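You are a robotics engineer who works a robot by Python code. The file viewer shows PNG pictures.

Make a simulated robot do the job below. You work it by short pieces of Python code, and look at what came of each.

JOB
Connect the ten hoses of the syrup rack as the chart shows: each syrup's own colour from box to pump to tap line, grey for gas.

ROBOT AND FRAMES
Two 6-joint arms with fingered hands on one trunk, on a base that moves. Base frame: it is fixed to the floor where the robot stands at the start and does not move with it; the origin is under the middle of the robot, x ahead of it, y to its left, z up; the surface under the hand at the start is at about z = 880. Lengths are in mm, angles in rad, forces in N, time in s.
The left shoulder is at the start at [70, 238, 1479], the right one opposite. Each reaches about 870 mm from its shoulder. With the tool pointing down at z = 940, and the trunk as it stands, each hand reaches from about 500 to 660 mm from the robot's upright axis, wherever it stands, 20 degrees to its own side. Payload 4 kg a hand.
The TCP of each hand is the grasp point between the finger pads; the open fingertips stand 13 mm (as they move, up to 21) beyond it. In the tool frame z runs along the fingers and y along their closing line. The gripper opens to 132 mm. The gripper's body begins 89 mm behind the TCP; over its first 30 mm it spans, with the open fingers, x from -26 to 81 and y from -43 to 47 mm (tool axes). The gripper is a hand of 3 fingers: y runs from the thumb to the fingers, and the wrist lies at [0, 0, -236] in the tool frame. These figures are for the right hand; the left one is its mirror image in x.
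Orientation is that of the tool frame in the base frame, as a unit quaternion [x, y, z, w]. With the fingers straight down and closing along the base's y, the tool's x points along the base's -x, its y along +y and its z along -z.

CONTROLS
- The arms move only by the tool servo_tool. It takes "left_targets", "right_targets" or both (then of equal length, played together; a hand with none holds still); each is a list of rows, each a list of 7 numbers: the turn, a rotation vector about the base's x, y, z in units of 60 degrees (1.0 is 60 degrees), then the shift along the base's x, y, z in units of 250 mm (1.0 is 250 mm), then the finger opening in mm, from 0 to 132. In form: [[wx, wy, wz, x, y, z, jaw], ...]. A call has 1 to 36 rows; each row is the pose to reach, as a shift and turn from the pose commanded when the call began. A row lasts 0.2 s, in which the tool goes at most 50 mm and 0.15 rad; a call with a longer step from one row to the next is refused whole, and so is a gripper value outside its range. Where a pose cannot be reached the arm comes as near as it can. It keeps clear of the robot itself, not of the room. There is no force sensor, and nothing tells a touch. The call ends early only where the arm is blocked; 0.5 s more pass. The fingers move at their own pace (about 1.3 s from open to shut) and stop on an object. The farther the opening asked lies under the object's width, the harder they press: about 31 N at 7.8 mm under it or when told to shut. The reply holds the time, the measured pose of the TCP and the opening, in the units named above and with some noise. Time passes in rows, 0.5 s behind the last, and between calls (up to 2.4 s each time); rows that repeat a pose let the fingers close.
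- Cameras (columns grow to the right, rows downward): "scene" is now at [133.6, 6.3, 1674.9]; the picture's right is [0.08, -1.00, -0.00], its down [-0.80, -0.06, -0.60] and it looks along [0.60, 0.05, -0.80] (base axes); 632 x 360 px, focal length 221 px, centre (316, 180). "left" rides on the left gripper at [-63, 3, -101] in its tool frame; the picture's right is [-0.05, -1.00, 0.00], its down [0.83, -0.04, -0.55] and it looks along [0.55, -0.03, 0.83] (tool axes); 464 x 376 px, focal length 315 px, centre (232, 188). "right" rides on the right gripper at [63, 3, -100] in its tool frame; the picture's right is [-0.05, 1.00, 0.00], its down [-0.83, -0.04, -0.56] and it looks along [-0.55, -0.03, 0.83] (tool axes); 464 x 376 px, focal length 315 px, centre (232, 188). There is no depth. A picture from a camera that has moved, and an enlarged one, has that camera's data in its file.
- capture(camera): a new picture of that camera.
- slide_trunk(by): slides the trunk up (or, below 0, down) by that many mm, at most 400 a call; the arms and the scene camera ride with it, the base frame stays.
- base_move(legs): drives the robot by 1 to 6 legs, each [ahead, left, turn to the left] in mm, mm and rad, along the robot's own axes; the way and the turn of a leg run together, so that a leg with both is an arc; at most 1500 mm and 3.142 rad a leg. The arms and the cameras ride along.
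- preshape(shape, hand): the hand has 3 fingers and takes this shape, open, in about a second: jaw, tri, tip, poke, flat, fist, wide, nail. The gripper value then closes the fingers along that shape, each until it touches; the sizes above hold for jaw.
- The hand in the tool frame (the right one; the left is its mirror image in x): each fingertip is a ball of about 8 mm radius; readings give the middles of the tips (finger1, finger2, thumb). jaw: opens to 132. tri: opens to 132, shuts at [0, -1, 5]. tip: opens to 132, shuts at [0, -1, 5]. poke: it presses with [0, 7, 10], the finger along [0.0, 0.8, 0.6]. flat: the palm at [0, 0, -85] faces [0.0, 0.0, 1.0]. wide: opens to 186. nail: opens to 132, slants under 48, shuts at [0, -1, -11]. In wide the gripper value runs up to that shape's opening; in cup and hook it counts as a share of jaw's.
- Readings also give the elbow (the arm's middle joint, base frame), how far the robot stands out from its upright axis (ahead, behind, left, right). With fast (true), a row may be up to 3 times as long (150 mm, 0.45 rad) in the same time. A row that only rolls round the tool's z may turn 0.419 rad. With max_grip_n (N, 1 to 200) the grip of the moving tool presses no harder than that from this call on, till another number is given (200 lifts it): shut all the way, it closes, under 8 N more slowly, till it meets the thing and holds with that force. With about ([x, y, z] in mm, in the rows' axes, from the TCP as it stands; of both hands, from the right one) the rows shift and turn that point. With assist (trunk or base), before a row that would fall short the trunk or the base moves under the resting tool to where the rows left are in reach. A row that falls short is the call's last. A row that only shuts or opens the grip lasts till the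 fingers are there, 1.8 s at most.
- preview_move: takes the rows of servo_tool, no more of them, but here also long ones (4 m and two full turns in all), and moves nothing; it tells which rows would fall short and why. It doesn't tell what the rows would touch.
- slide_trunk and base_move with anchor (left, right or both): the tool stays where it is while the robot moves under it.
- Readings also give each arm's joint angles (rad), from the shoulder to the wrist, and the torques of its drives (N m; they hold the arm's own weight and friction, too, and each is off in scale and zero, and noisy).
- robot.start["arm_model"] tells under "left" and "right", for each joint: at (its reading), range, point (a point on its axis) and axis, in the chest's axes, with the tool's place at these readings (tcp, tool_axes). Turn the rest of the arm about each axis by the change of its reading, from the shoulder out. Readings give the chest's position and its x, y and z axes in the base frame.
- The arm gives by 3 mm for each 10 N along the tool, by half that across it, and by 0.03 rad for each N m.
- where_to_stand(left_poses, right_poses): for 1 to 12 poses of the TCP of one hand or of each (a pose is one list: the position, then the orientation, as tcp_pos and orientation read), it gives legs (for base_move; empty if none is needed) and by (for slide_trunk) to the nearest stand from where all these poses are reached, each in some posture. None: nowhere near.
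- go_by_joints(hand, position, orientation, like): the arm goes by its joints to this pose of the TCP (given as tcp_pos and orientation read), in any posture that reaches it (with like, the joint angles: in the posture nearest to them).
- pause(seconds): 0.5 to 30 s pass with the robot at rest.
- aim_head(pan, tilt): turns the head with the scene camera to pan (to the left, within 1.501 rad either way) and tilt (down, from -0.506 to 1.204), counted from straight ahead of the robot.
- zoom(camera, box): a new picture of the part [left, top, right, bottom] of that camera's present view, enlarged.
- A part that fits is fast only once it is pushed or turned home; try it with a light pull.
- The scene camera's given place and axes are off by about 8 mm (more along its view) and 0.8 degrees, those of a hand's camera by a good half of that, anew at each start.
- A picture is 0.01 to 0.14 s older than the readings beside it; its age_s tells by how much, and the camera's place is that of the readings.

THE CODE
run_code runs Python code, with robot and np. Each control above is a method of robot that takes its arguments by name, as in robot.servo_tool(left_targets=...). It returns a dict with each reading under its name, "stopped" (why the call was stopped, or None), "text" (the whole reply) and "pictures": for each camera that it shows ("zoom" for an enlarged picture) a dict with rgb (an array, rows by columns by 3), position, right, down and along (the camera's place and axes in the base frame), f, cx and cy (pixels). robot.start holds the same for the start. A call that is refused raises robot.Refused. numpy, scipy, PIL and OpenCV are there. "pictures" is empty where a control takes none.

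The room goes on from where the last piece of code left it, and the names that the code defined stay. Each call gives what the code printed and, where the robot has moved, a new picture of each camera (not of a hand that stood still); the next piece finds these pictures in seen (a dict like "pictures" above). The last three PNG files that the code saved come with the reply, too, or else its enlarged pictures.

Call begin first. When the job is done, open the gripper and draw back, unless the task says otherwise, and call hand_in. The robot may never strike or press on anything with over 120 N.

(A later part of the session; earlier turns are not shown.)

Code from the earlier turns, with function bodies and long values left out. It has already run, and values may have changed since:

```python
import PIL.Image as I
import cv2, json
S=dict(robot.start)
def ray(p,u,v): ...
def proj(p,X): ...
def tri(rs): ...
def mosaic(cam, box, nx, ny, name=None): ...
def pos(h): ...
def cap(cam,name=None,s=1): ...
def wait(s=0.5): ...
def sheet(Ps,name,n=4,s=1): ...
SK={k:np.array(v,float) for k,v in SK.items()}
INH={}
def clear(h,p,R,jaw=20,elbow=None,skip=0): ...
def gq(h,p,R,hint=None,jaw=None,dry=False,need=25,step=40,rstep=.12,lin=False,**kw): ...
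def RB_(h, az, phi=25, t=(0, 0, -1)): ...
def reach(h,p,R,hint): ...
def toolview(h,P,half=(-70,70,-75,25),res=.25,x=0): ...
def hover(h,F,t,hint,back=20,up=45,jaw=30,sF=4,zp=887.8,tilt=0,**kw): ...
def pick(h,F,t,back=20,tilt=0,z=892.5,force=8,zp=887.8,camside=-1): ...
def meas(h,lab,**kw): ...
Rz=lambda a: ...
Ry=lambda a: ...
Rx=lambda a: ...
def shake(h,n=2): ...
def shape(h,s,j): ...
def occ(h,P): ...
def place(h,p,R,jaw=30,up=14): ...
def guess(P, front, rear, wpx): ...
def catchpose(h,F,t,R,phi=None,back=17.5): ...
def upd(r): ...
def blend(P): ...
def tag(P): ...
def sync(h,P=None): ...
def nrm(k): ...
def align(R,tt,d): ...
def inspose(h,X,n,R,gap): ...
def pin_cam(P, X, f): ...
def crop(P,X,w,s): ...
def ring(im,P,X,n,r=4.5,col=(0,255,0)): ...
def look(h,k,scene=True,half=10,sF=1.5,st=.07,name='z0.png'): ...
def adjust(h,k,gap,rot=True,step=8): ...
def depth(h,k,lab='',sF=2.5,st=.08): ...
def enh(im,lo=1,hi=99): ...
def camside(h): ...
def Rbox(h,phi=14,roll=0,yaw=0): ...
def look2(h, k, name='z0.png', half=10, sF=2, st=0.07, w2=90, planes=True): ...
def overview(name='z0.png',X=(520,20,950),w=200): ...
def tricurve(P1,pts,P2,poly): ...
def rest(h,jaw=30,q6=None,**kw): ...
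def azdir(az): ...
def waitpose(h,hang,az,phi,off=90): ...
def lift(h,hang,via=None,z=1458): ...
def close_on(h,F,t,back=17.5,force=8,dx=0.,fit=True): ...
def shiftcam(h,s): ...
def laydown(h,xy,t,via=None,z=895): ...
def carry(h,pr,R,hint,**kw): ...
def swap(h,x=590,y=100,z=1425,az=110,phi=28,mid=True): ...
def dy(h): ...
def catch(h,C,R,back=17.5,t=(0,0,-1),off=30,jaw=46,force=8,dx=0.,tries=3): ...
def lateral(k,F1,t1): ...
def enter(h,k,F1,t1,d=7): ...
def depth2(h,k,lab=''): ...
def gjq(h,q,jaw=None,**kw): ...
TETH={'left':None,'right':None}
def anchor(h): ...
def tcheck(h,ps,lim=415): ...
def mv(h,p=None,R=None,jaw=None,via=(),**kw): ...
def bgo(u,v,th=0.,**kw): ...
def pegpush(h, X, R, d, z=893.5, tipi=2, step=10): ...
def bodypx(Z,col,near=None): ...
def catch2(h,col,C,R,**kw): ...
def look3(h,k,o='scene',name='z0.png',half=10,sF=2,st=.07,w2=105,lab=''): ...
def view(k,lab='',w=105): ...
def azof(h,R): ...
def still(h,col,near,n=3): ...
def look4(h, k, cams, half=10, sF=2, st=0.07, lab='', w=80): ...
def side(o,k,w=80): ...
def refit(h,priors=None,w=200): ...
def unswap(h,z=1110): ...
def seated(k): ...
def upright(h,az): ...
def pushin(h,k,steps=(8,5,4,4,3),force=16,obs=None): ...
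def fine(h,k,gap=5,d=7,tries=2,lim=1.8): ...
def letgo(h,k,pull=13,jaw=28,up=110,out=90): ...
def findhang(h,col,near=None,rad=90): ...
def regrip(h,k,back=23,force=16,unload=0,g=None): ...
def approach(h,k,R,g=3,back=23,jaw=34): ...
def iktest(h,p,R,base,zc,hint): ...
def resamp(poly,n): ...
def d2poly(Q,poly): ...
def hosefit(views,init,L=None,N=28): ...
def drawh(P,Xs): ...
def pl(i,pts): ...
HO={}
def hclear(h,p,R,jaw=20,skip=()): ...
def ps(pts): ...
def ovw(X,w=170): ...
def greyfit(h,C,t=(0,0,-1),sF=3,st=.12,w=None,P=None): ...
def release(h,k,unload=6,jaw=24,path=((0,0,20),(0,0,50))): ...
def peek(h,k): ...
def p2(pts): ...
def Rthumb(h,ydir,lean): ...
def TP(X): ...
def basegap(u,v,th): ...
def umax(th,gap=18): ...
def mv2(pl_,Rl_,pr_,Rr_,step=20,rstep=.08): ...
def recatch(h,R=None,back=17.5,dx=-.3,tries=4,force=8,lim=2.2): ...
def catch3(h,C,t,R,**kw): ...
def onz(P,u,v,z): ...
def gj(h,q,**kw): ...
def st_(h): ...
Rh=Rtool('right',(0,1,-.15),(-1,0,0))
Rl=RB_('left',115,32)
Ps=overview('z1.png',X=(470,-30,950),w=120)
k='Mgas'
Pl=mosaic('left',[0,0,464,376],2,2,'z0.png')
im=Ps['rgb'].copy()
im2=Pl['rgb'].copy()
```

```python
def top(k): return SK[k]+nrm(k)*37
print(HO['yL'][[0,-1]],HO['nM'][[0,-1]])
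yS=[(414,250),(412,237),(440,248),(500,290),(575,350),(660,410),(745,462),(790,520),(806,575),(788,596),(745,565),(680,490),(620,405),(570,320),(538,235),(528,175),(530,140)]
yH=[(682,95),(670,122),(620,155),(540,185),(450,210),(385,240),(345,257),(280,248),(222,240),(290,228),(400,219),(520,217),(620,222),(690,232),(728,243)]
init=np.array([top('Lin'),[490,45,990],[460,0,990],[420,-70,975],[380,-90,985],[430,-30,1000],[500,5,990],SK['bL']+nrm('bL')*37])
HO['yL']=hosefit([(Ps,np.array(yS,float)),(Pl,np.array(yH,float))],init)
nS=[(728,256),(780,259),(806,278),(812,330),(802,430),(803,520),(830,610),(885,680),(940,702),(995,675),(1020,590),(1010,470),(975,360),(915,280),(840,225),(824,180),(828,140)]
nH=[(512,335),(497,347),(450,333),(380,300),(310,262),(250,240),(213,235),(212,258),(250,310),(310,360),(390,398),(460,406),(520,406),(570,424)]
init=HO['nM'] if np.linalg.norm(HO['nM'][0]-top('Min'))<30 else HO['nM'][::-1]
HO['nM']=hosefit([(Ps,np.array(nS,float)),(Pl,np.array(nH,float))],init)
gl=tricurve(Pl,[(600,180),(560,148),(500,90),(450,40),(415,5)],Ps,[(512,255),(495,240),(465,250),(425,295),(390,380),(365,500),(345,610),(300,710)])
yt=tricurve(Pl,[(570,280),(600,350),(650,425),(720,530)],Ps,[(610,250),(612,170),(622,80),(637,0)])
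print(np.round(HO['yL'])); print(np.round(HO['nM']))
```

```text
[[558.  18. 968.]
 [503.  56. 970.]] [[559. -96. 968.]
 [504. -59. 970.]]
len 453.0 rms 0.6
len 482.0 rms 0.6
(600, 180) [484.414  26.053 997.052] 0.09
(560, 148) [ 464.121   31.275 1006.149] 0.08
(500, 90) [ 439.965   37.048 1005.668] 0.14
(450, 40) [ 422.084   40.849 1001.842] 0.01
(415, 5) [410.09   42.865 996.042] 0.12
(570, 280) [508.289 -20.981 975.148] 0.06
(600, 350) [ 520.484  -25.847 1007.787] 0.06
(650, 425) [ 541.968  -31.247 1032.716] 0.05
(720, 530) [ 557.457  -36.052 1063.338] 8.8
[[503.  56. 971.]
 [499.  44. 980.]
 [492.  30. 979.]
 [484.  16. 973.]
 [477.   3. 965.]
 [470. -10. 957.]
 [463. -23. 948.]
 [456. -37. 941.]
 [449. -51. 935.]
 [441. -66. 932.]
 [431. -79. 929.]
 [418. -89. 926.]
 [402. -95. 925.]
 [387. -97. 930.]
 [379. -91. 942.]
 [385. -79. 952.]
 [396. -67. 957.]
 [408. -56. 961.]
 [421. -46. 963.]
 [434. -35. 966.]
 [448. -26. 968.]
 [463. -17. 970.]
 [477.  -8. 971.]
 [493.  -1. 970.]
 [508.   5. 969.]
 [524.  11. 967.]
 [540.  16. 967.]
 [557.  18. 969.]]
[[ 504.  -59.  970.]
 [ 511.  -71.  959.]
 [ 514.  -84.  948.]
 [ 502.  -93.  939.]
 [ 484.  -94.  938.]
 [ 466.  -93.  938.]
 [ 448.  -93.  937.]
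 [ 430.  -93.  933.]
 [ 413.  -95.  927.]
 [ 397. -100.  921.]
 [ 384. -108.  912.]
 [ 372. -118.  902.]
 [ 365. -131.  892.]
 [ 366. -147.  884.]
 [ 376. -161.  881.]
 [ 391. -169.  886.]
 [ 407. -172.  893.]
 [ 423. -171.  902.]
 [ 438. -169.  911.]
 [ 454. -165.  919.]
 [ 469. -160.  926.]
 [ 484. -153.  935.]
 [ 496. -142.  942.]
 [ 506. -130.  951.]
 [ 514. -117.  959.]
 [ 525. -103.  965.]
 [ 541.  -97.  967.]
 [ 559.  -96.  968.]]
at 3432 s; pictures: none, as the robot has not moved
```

```python
HO['gL']=resamp(np.vstack([top('Lgas'),gl,[370,55,970],[335,90,950],[345,150,945],[400,190,950],[450,205,975],top('gL')]),28)
HO['yT']=resamp(np.vstack([top('Lout'),yt[:3],[590,-50,1075],[630,-100,1095],[620,-160,1085],[560,-185,1030],top('tL')]),28)
for az,ph in ((115,30),(100,25),(130,30),(150,30)):
    R=RB_('left',az,ph); print(az,ph,hclear('left',SK['Mgas']+[0,0,18],R,8),clear('left',SK['Mgas']+[0,0,18],R,8))
R=RB_('left',100,12)
def tips(h,p,R,j=0): return p+R.apply([[12,8+j/2,5],[-12,8+j/2,5],[0,-9-j/2,4]])
p=np.array([480,-125,951.]); print(tips('left',p,R)); print(hclear('left',p,R,0),hclear('left',p+[0,45,0],R,0),clear('left',p+[0,45,0],R,0,skip=0))
```

```text
115 30 {'yL': (22, 17, [468, -14, 970]), 'nM': (-8, 0, [489, -93, 938]), 'yT': (1, 11, [527, -28, 1016]), 'gL': (3, 17, [464, 31, 1004])} (-0.6, 'pumps', 0)
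100 25 {'yL': (22, 17, [489, 25, 977]), 'nM': (-5, 0, [493, -93, 939]), 'yT': (6, 13, [540, -31, 1029]), 'gL': (5, 17, [481, 27, 999])} (0.1, 'pumps', 0)
130 30 {'yL': (24, 17, [449, -26, 968]), 'nM': (-6, 0, [489, -93, 938]), 'yT': (5, 11, [525, -27, 1013]), 'gL': (23, 17, [442, 36, 1005])} (-0.6, 'pumps', 0)
150 30 {'nM': (-9, 8, [513, -85, 947]), 'yT': (3, 10, [514, -23, 989])} (-2.0, 'f_Min', 9)
[[ 474.34  -138.972  948.604]
 [ 470.264 -115.854  943.614]
 [ 489.008 -124.256  947.087]]
{'rT': (25, 10, [560, -131, 995]), 'nM': (4, 9, [513, -119, 958])} {'yL': (17, 2, [444, -60, 933]), 'nM': (-1, 9, [507, -64, 965]), 'yT': (17, 11, [530, -28, 1018]), 'gL': (21, 17, [464, 31, 1004])} (-0.4, 'f_Min', 9)
at 3432 s; pictures: none, as the robot has not moved
```

```python
R=RB_('left',100,12)
mv('left',[470,-110,1060],R,jaw=0,step=25,quiet=True)
mv('left',[474,-125,975],R,step=15,quiet=True); a=cap('left')['rgb']
mv('left',[474,-125,950.5],R,step=8,quiet=True); b=cap('left')['rgb']
mv('left',[472,-82,950.5],R,step=6,quiet=True); c=cap('left')['rgb']; s1=ovw(np.array([470,-90,940.]),80)
mv('left',[472,-92,951],R,step=6,quiet=True); d=cap('left')['rgb']
mv('left',[470,-92,1010],R,step=12,quiet=True); e=cap('left')['rgb']
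mv('left',[440,-20,1100],R,step=25,quiet=True)
sheet([a,b,c,d,e,cap('left')['rgb']],'z0.png',3); sheet([s1,ovw(np.array([470,-90,940.]),80)],'z1.png',2)
```

```text
at 3448 s; pictures: scene, left, z0.png, z1.png
```

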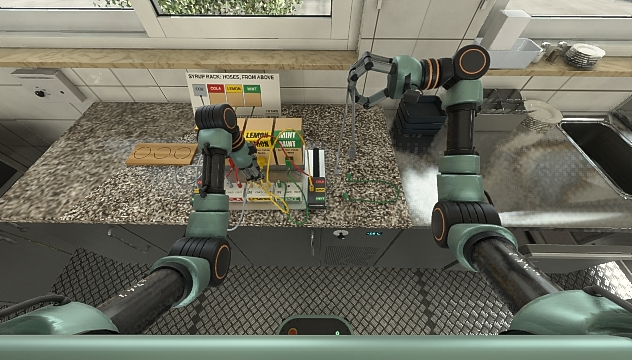

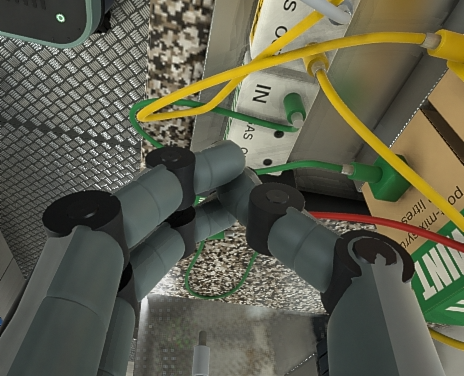

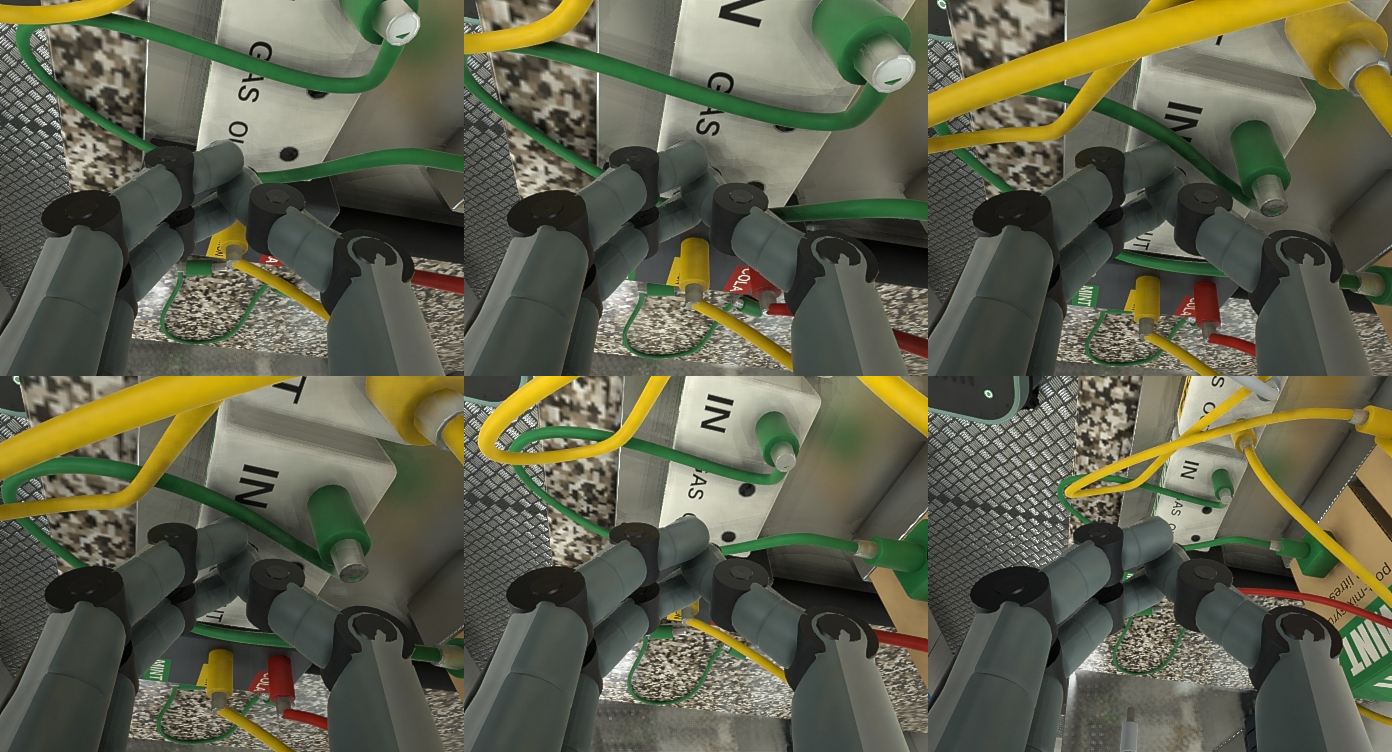

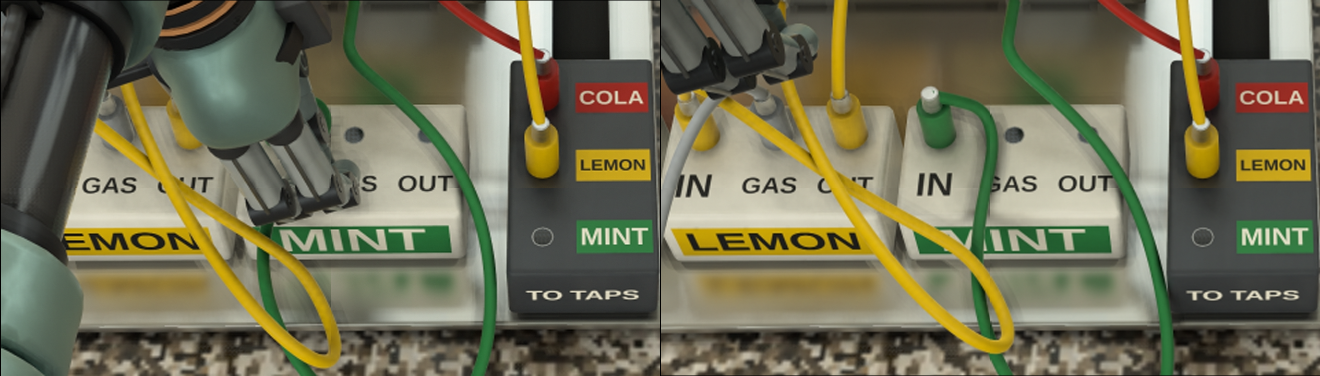

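```python
mv('left',[430,10,1105],RB_('left',115,8),jaw=100,step=20,quiet=True)
Pl=mosaic('left',[0,0,464,376],2,2,'z0.png')
Ps=overview('z1.png',X=(450,-70,930),w=110)
```

```text
Traceback (most recent call last):
  File "code440", line 1, in <module>
    mv('left',[430,10,1105],RB_('left',115,8),jaw=100,step=20,quiet=True)
    ~~^^^^^^^^^^^^^^^^^^^^^^^^^^^^^^^^^^^^^^^^^^^^^^^^^^^^^^^^^^^^^^^^^^^
  File "code125", line 14, in mv
    tcheck(h,[np.array(w[0],float) for w in list(via)+[(p,)] if w[0] is not None]+[pos(h)]); return _mv0(h,p,R,jaw,via=via,**kw)
                                                                                                    ~~~~^^^^^^^^^^^^^^^^^^^^^^^^
  File "code19", line 38, in mv
    if 'every row is in reach' not in t: raise Short(t.split('\n')[0])
                                         ^^^^^^^^^^^^^^^^^^^^^^^^^^^^^
Short: left hand would fall short: row 3 (row 3: joint 5 at its end (1 is at the shoulder); short by 11.0 mm and 0.087 rad; no clear posture reaches the last pose from here; it does with the base -71.0 mm ahead and 71.0 to the left; it does with the tool turned by [0.14, -0.209, 0.035] rad about the base axes; with assist the robot looks for a place from which the rows are in reach)
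at 3448 s; pictures: scene
```

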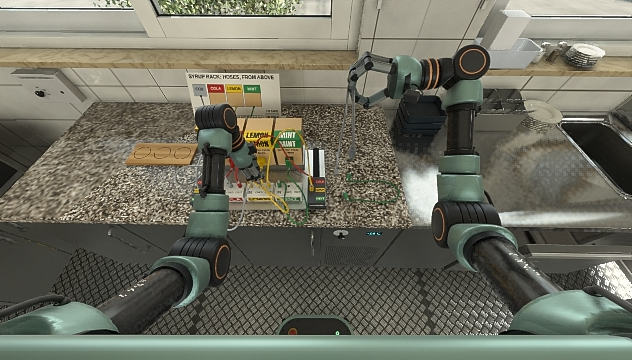

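```python
mv('left',[442,10,1100],RB_('left',115,10),jaw=100,step=20,quiet=True)
Pl=mosaic('left',[0,0,464,376],2,2,'z0.png')
Ps=overview('z1.png',X=(450,-70,930),w=110)
```

```text
at 3449 s; pictures: scene, left, z0.png, z1.png
```

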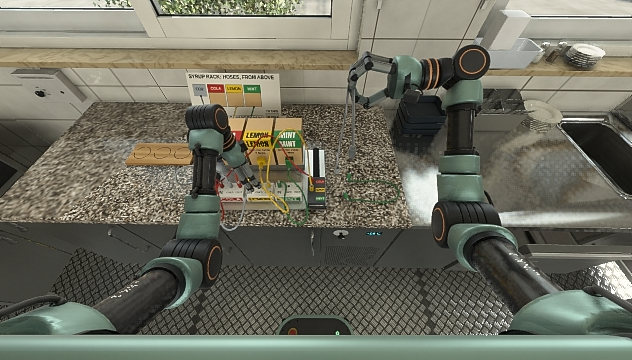

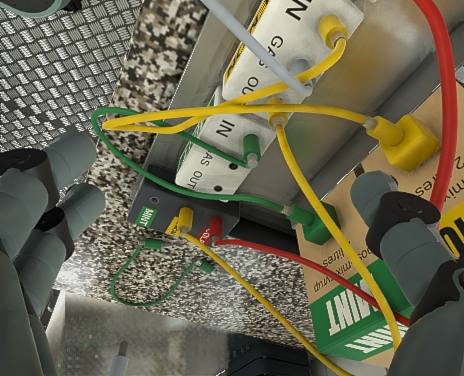

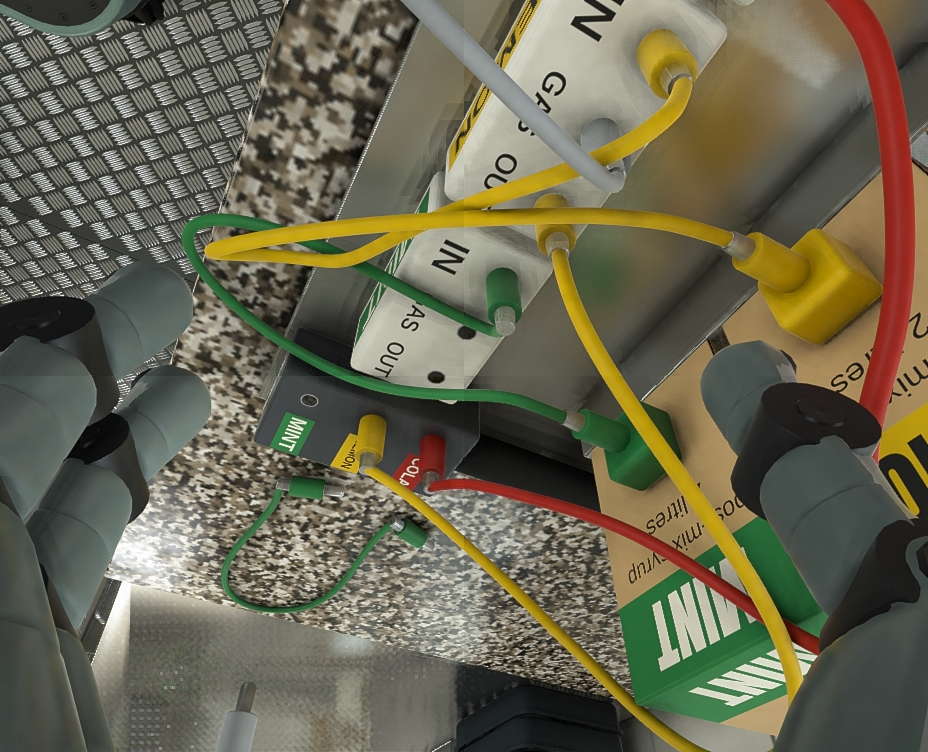

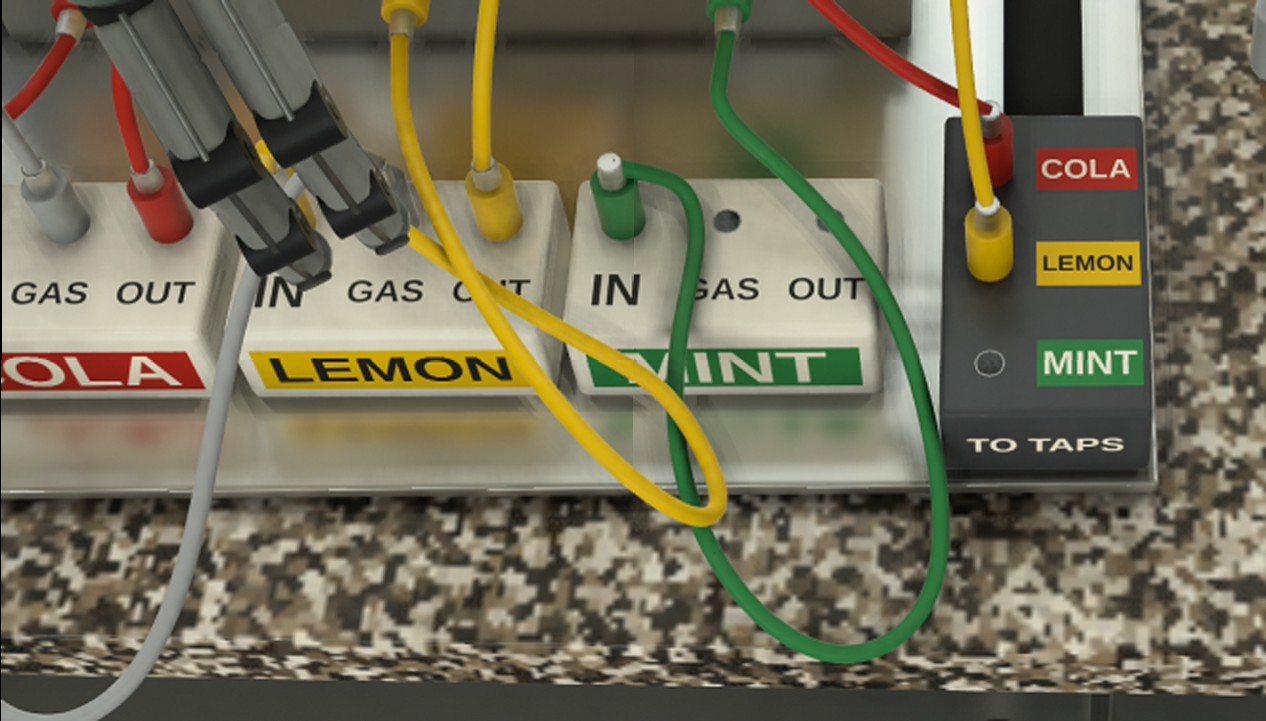

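```python
R=RB_('left',150,15)
print(np.array([onz(Ps,*px,z) for px,z in [((940,540),886),((905,630),883),((845,655),883)]]))
p=np.array([385,-200,897.5]); print(tips('left',p,R),clear('left',p,R,0,skip=0),clear('left',p,R,0,skip=9),clear('left',p+[0,80,0],R,0,skip=9))
bgo(-120,-290,0)
mv('left',[390,-190,1030],R,jaw=0,step=25,quiet=True)
mv('left',p+[0,0,25],R,step=20,quiet=True); a=cap('left')['rgb']
mv('left',p,R,step=8,quiet=True); b=cap('left')['rgb']
mv('left',p+[-2,85,0],R,step=8,quiet=True); c=cap('left')['rgb']; s1=ovw(np.array([450,-90,930.]),90)
mv('left',p+[-2,70,2],R,step=8,quiet=True); d=cap('left')['rgb']
mv('left',p+[-15,40,70],R,step=12,quiet=True); e=cap('left')['rgb']
mv('left',[400,-60,1100],R,step=25,quiet=True)
sheet([a,b,c,d,e,cap('left')['rgb']],'z0.png',3); sheet([s1,ovw(np.array([450,-90,930.]),90)],'z1.png',2)
```

```text
[[ 404.55  -172.934  886.   ]
 [ 372.743 -161.828  883.   ]
 [ 363.782 -142.077  883.   ]]
[[ 392.159 -213.371  895.776]
 [ 372.083 -201.78   889.565]
 [ 390.397 -192.723  893.636]] (1.6, 'counter', 0) (23.4, 'counter', 9) (23.4, 'counter', 9)
base [-121.431 -290.297    0.   ] 
Traceback (most recent call last):
  File "code442", line 5, in <module>
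    mv('left',[390,-190,1030],R,jaw=0,step=25,quiet=True)
    ~~^^^^^^^^^^^^^^^^^^^^^^^^^^^^^^^^^^^^^^^^^^^^^^^^^^^
  File "code125", line 14, in mv
    tcheck(h,[np.array(w[0],float) for w in list(via)+[(p,)] if w[0] is not None]+[pos(h)]); return _mv0(h,p,R,jaw,via=via,**kw)
                                                                                                    ~~~~^^^^^^^^^^^^^^^^^^^^^^^^
  File "code19", line 38, in mv
    if 'every row is in reach' not in t: raise Short(t.split('\n')[0])
                                         ^^^^^^^^^^^^^^^^^^^^^^^^^^^^^
Short: left hand would fall short: row 4, 5, 6 (row 4: the arm would meet the robot's body; short by 14.0 mm and 0.052 rad; no clear posture reaches the last pose from here; it does with the base -71.0 mm ahead and -71.0 to the left; it does with the tool turned by [-0.227, -0.105, -0.052] rad about the base axes; with assist the robot looks for a place from which the rows are in reach)
at 3452 s; pictures: scene, right, left
```

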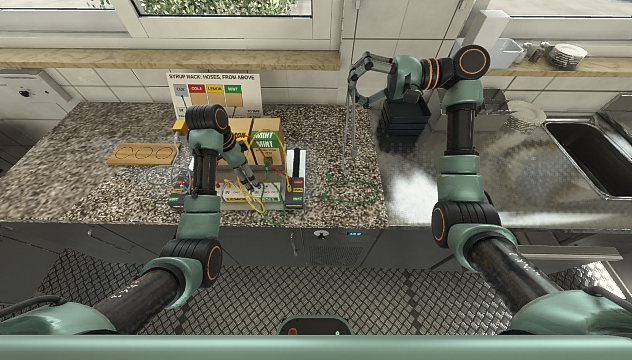

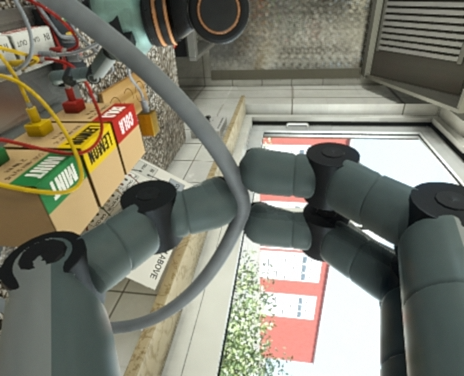

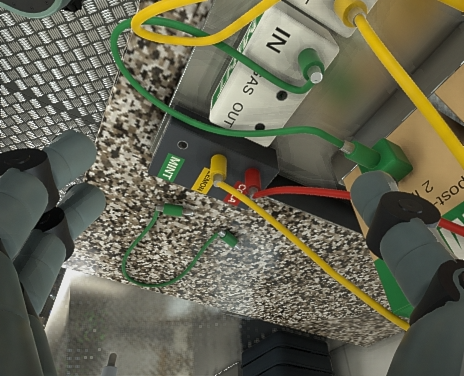

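```python
bgo(-130,-385,0)
mv('left',[392,-190,1030],R,jaw=0,step=25,quiet=True)
p=np.array([389,-200,897.])
mv('left',p+[0,0,25],R,step=20,quiet=True); a=cap('left')['rgb']
mv('left',p,R,step=8,quiet=True); b=cap('left')['rgb']
mv('left',p+[-2,85,0],R,step=8,quiet=True); c=cap('left')['rgb']; s1=ovw(np.array([450,-90,930.]),90)
mv('left',p+[-2,70,2],R,step=8,quiet=True); d=cap('left')['rgb']
mv('left',p+[-12,20,12],R,step=12,quiet=True)
mv('left',p+[-12,20,90],R,step=20,quiet=True); e=cap('left')['rgb']
mv('left',[400,-100,1100],R,step=25,quiet=True)
sheet([a,b,c,d,e,cap('left')['rgb']],'z0.png',3); sheet([s1,ovw(np.array([450,-90,930.]),90)],'z1.png',2)
```

```text
base [-134.849 -379.404    0.002]
at 3479 s; pictures: scene, right, left, z0.png, z1.png
```

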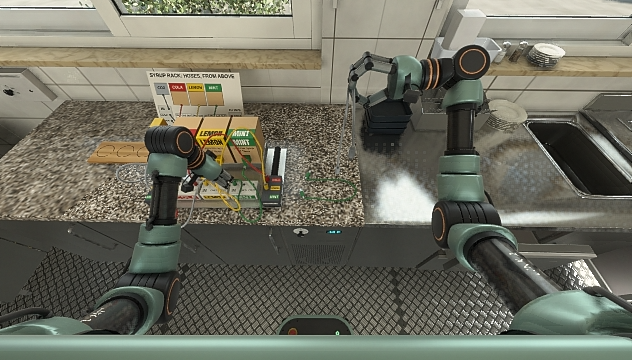

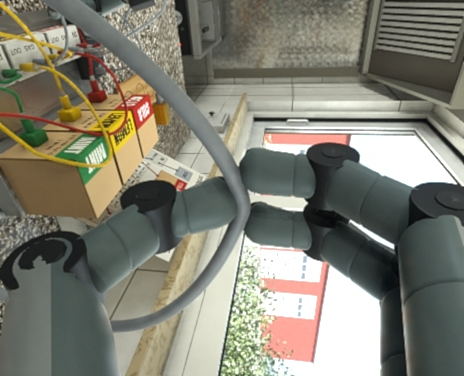

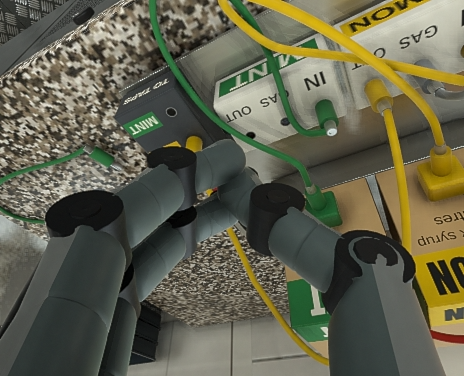

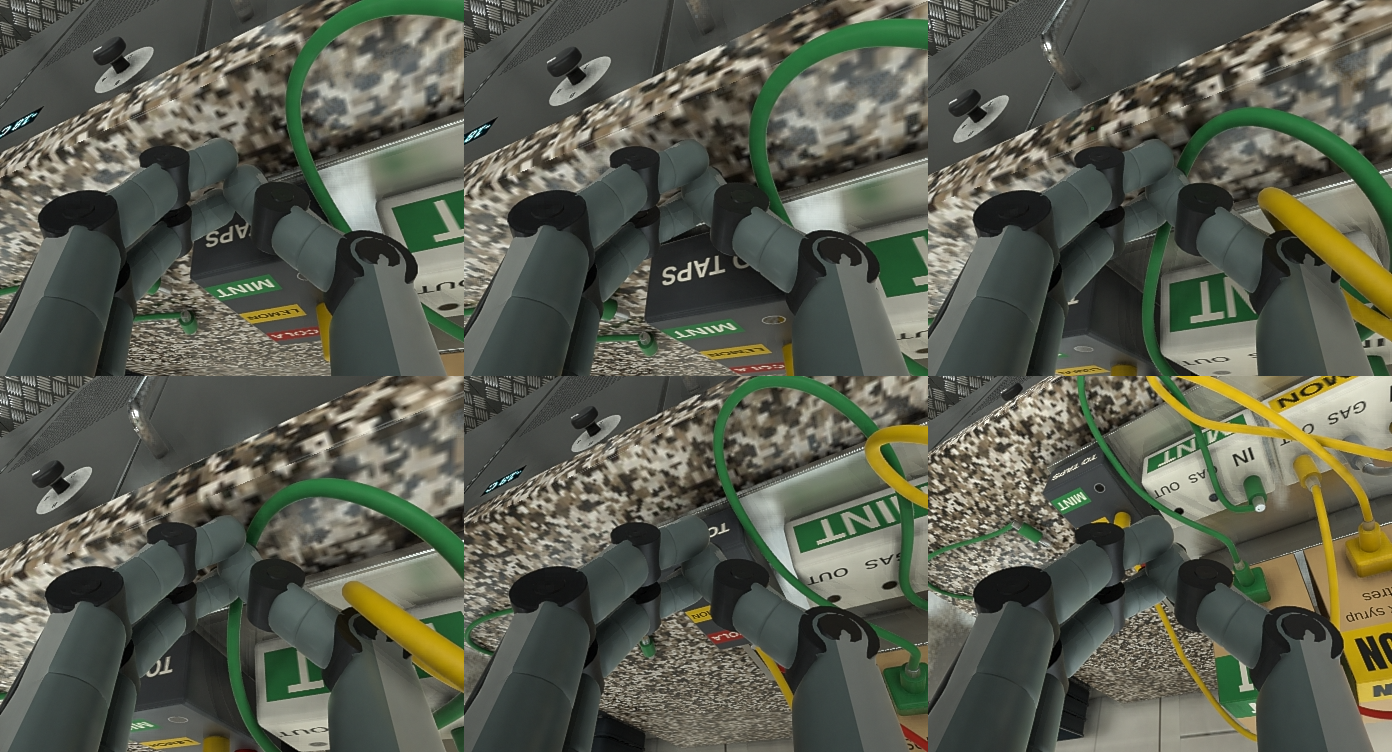

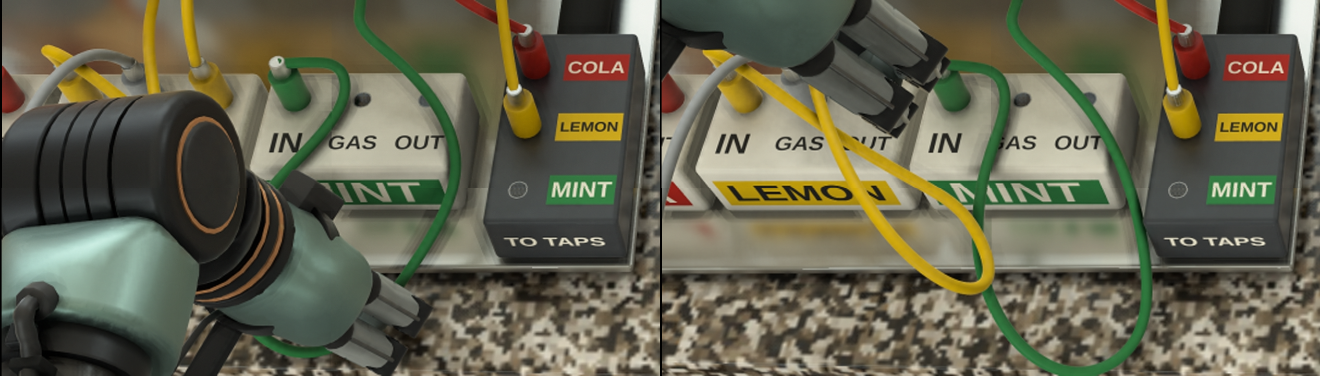

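```python
mv('left',[440,-150,1100],R,step=25,quiet=True)
bgo(-120,-215,0)
R=RB_('left',100,12)
mv('left',[470,-105,1060],R,jaw=0,step=25,quiet=True)
mv('left',[474,-120,975],R,step=15,quiet=True)
mv('left',[474,-120,950.5],R,step=8,quiet=True); b=cap('left')['rgb']
mv('left',[470,-85,950.5],R,step=6,quiet=True)
mv('left',[466,-68,950.5],R,step=5,quiet=True); c=cap('left')['rgb']
wait(1)
mv('left',[466,-108,950.5],R,step=3,quiet=True); d=cap('left')['rgb']
mv('left',[468,-108,1010],R,step=12,quiet=True); e=cap('left')['rgb']
mv('left',[440,-20,1100],R,step=25,quiet=True)
sheet([b,c,d,e],'z0.png',4); sheet([ovw(np.array([470,-90,940.]),80)],'z1.png',1)
```

```text
base [-113.633 -220.328   -0.004]
at 3505 s; pictures: scene, right, left, z0.png, z1.png
```

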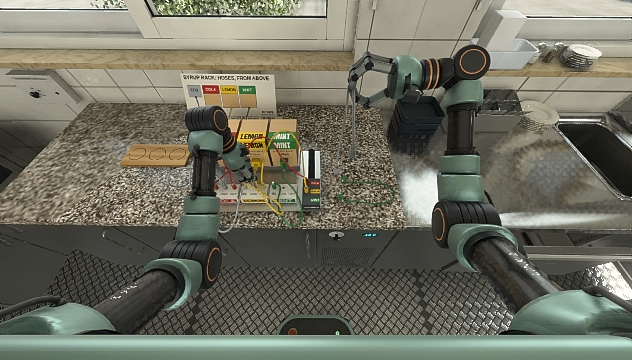

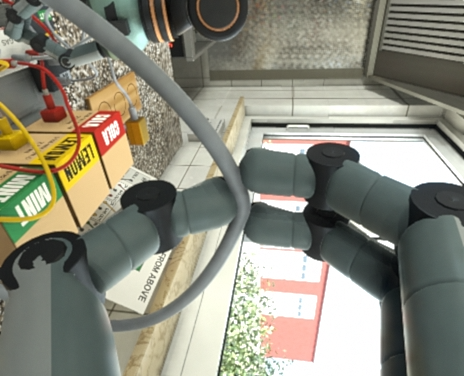

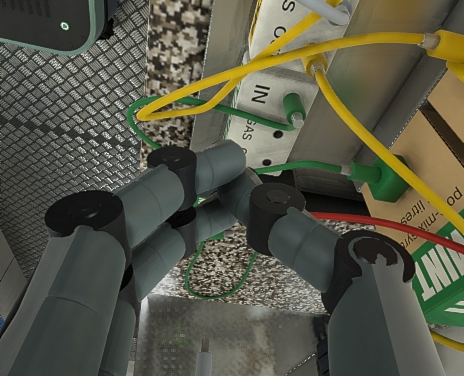

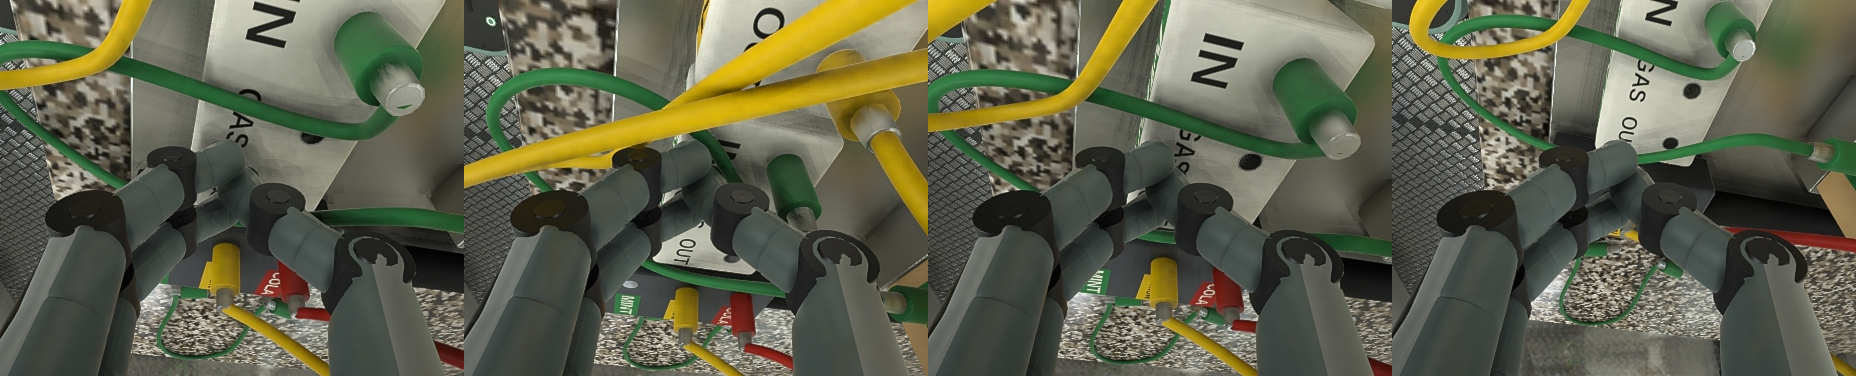

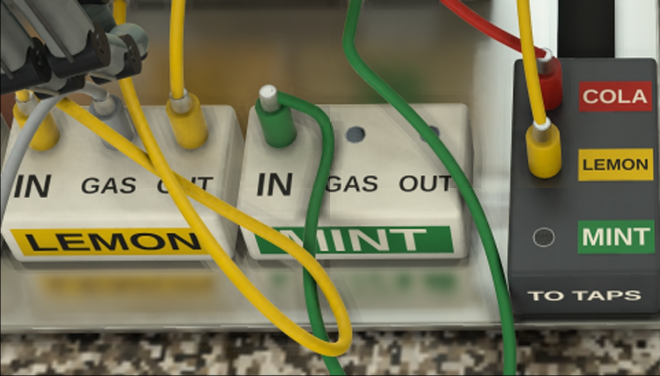

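```python
Rl=RB_('left',122,32)
mv('left',[425,-20,1130],Rl,jaw=40,step=25,quiet=True)
bgo(-120,-195,0)
mv('right',[460,-110,1420],Rh,step=15,quiet=True); wait(3)
print(pos('left'),pos('right'))
Pl=cap('left'); Ps=overview(None,X=(480,-100,1150),w=110)
sheet([Pl['rgb'],cv2.resize(Ps['rgb'],(660,376))],'z0.png',2); print(Ps['rgb'].shape)
```

```text
base [-123.583 -193.023    0.002] 
[ 418.049    8.956 1131.4  ] [ 459.528 -113.318 1419.   ]
(721, 1266, 3)
at 3519 s; pictures: scene, right, left, z0.png
```

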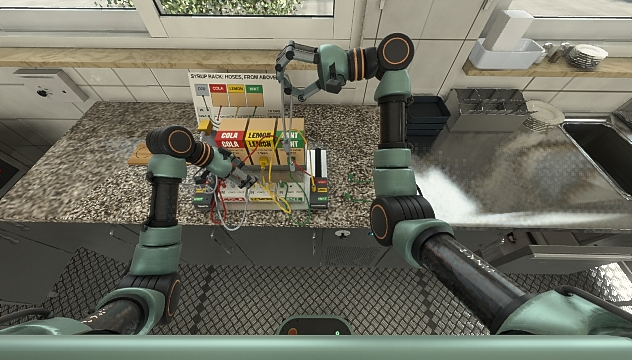

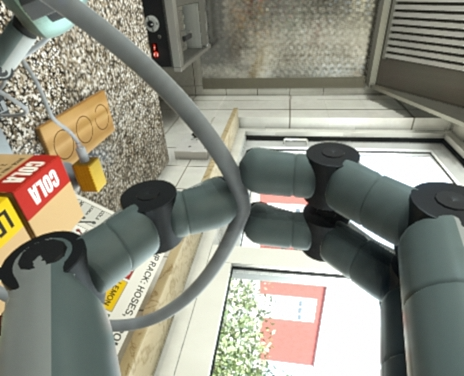

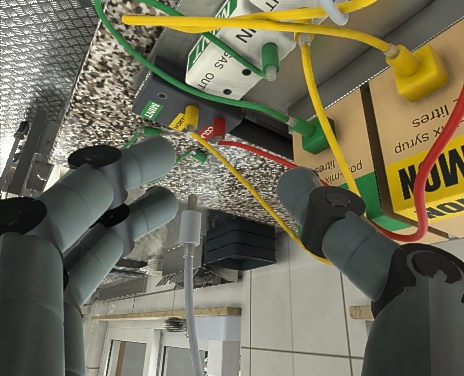

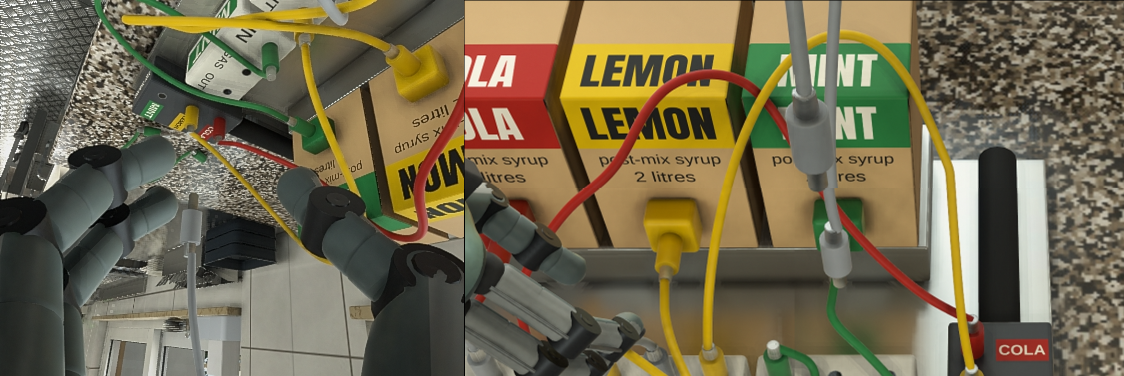

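```python
sc=Ps['rgb'].shape[1]/660
C,e=tri([ray(Pl,191,226),ray(Ps,(837-464)*sc,258*sc)]); print(C,e)
C,t,im=greyfit('left',C,sF=2)
sheet([im],'z0.png',1)
```

```text
[ 468.435 -118.825 1103.37 ] [1.56, 1.56]
C [ 471.937 -115.126 1104.024] t [ 0.012 -0.019 -1.   ] score 39.7
at 3522 s; pictures: z0.png
```

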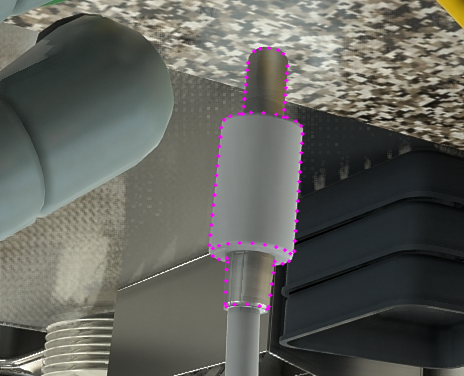

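```python
h='left'
mv('right',pos('right')+[8,14,0],step=4,quiet=True); C=C+[8,14,0]
mv(h,C+[0,0,8]+45*azdir(122),Rl,jaw=40,step=15,quiet=True); wait(1.5)
C,t,im=greyfit(h,C,sF=3)
catch3(h,C,t,Rl)
print(INH[h],pos(h),S['left_joint angles'])
```

```text
C [ 476.896 -104.468 1105.472] t [-0.007  0.006 -1.   ] score 39.6
 move [0.463 0.035 1.052] spread [-0.024  0.046  0.036] t [-0.521  0.002  0.853]
 try 0 dx -0.3 dy -1.0 7.8
left in hand [-5.834  2.899 19.98 ] [-0.43  -0.018  0.903] world [ 477.21  -107.044 1092.036] [ 0.075 -0.082 -0.994] score 22.6
(array([-5.834,  2.899, 19.98 ]), array([-0.43 , -0.018,  0.903])) [ 476.71  -100.822 1112.103] [0.445, -0.117, 0.0, 1.593, 0.347, -1.703, -2.449]
at 3536 s; pictures: scene, right, left, z0.png
```

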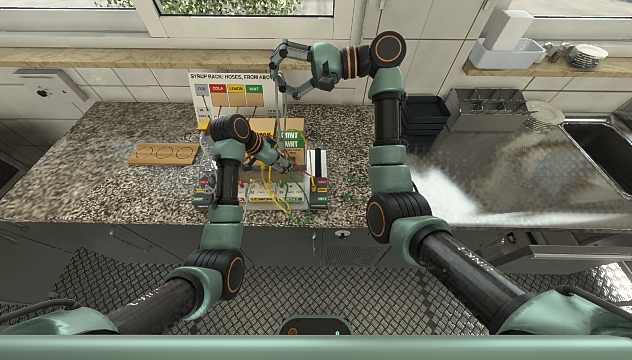

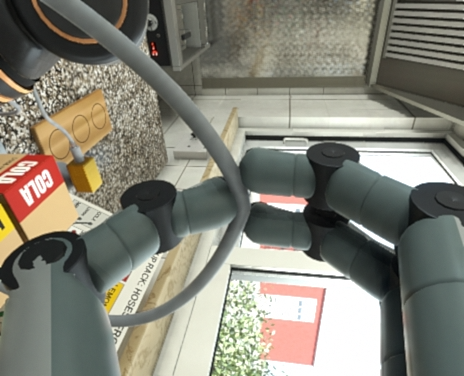

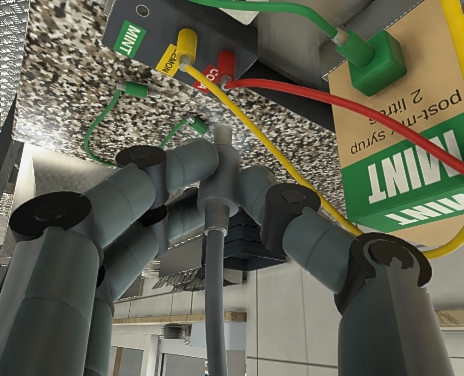

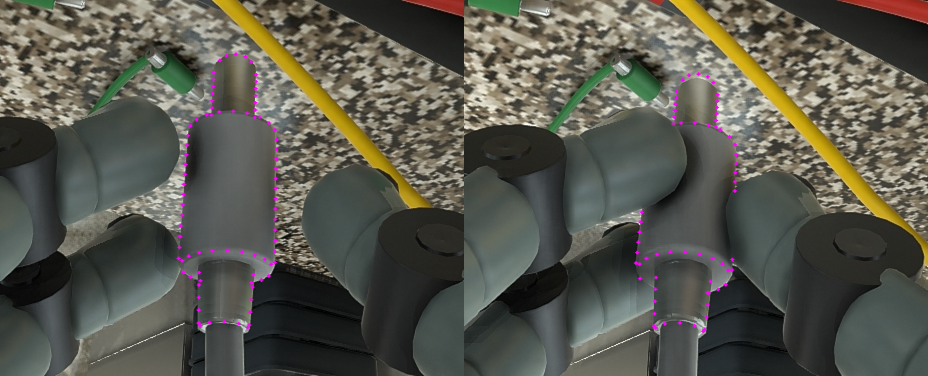

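```python
k='Mgas'; n=nrm(k); TETH['left']='right'; TETH['right']='left'
R=upright(h,124); p,R=inspose(h,SK[k],n,R,14)
print(p,hclear(h,p,R,8),hclear(h,p-[0,0,30],R,8))
mv2(p+[-12,0,55],R,[475,-125,1325],Rh,step=15)
a=cap(h)['rgb']
mv2(p,R,[480,-130,1262],Rh,step=10)
look3(h,k); print(dy(h),S['clock'])
sheet([a,cap(h)['rgb']],'z1.png',2)
```

```text
[505.195 -90.812 984.189] {'nM': (14, 8, [528, -102, 965]), 'yT': (3, 10, [537, -30, 1027])} {'nM': (-7, 8, [513, -85, 947]), 'yT': (0, 11, [530, -28, 1018]), 'gL': (15, 17, [453, 34, 1006])}
 hole (array([ 0.375, -2.692,  0.   ]), np.float64(4.5), 72) 
 hole (array([-0.72 , -2.497,  0.   ]), np.float64(4.33), 46) 
 left in hand [-4.127  2.658 21.857] [-0.416 -0.013  0.909] score 20.9 | tip-hole [ 0.972  0.921 11.8  ] tilt [ 0.003 -0.013  0.   ]
-2.8000000000000007 3541.5
at 3543 s; pictures: scene, right, left, z0.png, z1.png
```

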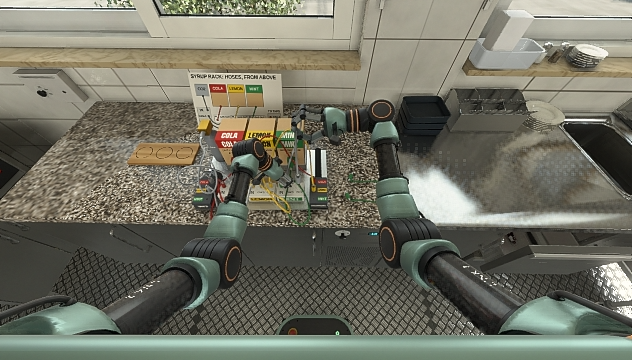

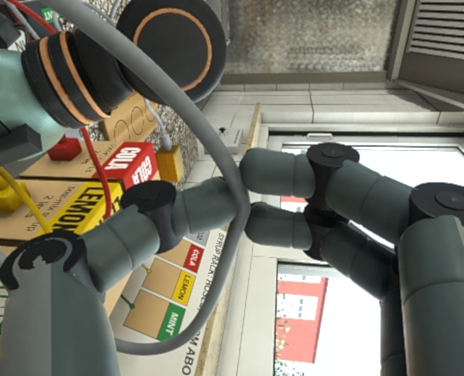

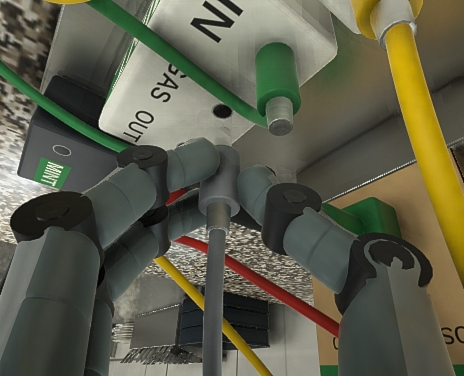

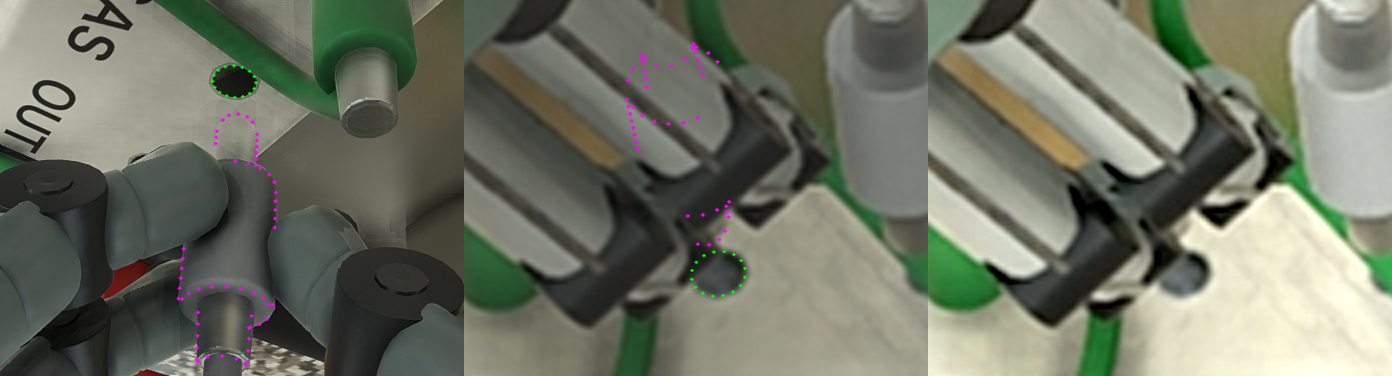

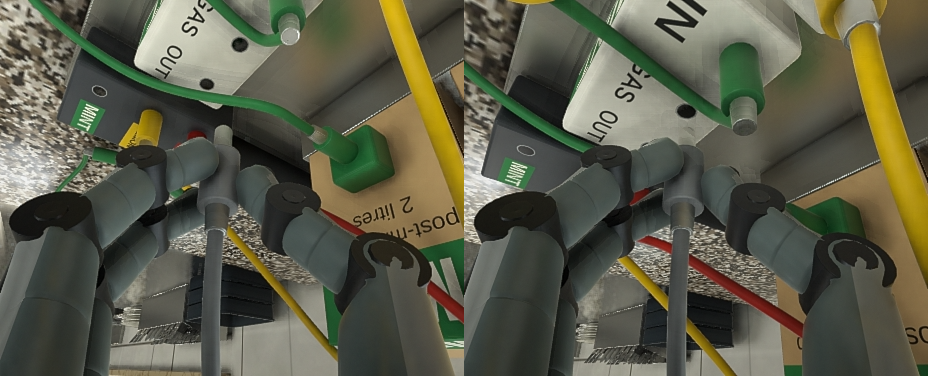

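```python
fine(h,k,gap=4)
```

```text
hole (array([-1.564, -0.604,  0.   ]), np.float64(4.43), 56) 
left in hand [-4.397  2.793 21.342] [-0.377 -0.003  0.926] score 19.6 | tip-hole [ 0.095 -0.674  4.862] tilt [ 0.016 -0.047  0.001]
entered front face above socket 11.5 lateral [0.638 0.74  0.   ] tilt [ 0.046 -0.119  0.008] in hand [-4.105  2.915 19.844] score 21.7 8.1 [[-12.1, 10.5, 4.7], [11.1, 12.2, 4.7], [0.2, -11.7, 3.4]] tcp [503.445 -89.618 964.855]
[13.64, -1.39, 0.22, 4.41, -0.06, 0.21, -0.05]
-1.6999999999999993 -1.0 3544.7
at 3545 s; pictures: scene, left, z0.png
```

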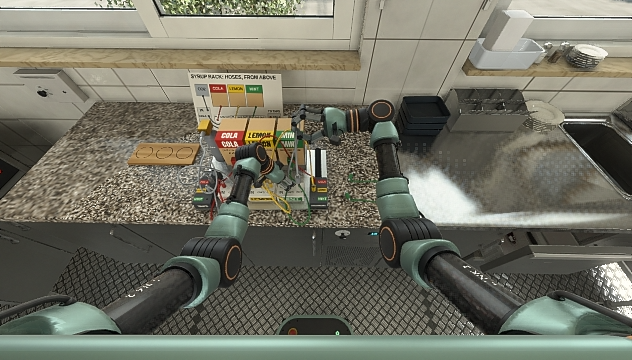

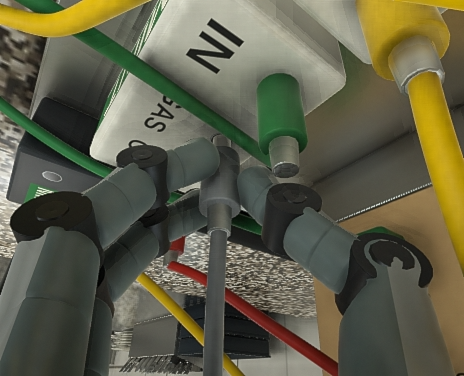

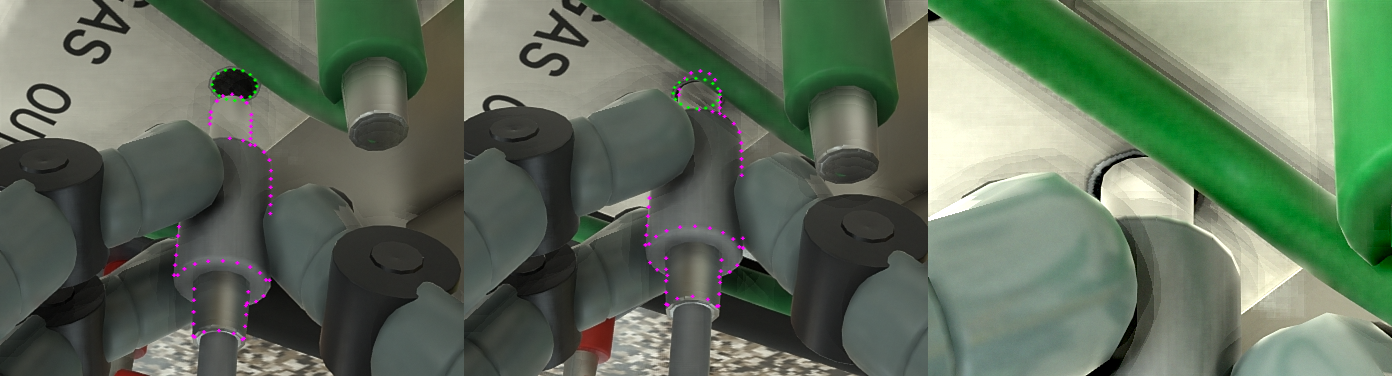

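```python
ims=pushin(h,k,steps=(5,4,4,3,3))
ims.append(depth(h,k,'pushed'))
sheet(ims,'z0.png',4)
```

```text
cmd 5 moved 5.3 dtau [-0.9 -0.4  0.5] dy -1.7 7.7
cmd 9 moved 5.8 dtau [-3.   0.7 -1.6] dy -1.5 8.0
cmd 13 moved 6.1 dtau [-4.8  1.  -3. ] dy -1.6 8.1
cmd 16 moved 7.8 dtau [-4.9  1.4 -3.1] dy -0.8 8.9
cmd 19 moved 10.8 dtau [-5.4  2.1 -3.3] dy -0.7 9.0
pushed front face above socket 1.7 lateral [ 1.689 -3.084  0.   ] tilt [ 0.064 -0.1    0.007] in hand [-2.361  3.975 19.53 ] score 17.2 9.0 [[-12.2, 11.9, 4.0], [11.6, 12.6, 5.0], [-0.7, -9.7, 3.0]] tcp [504.488 -91.606 953.983]
at 3549 s; pictures: scene, left, z0.png
```

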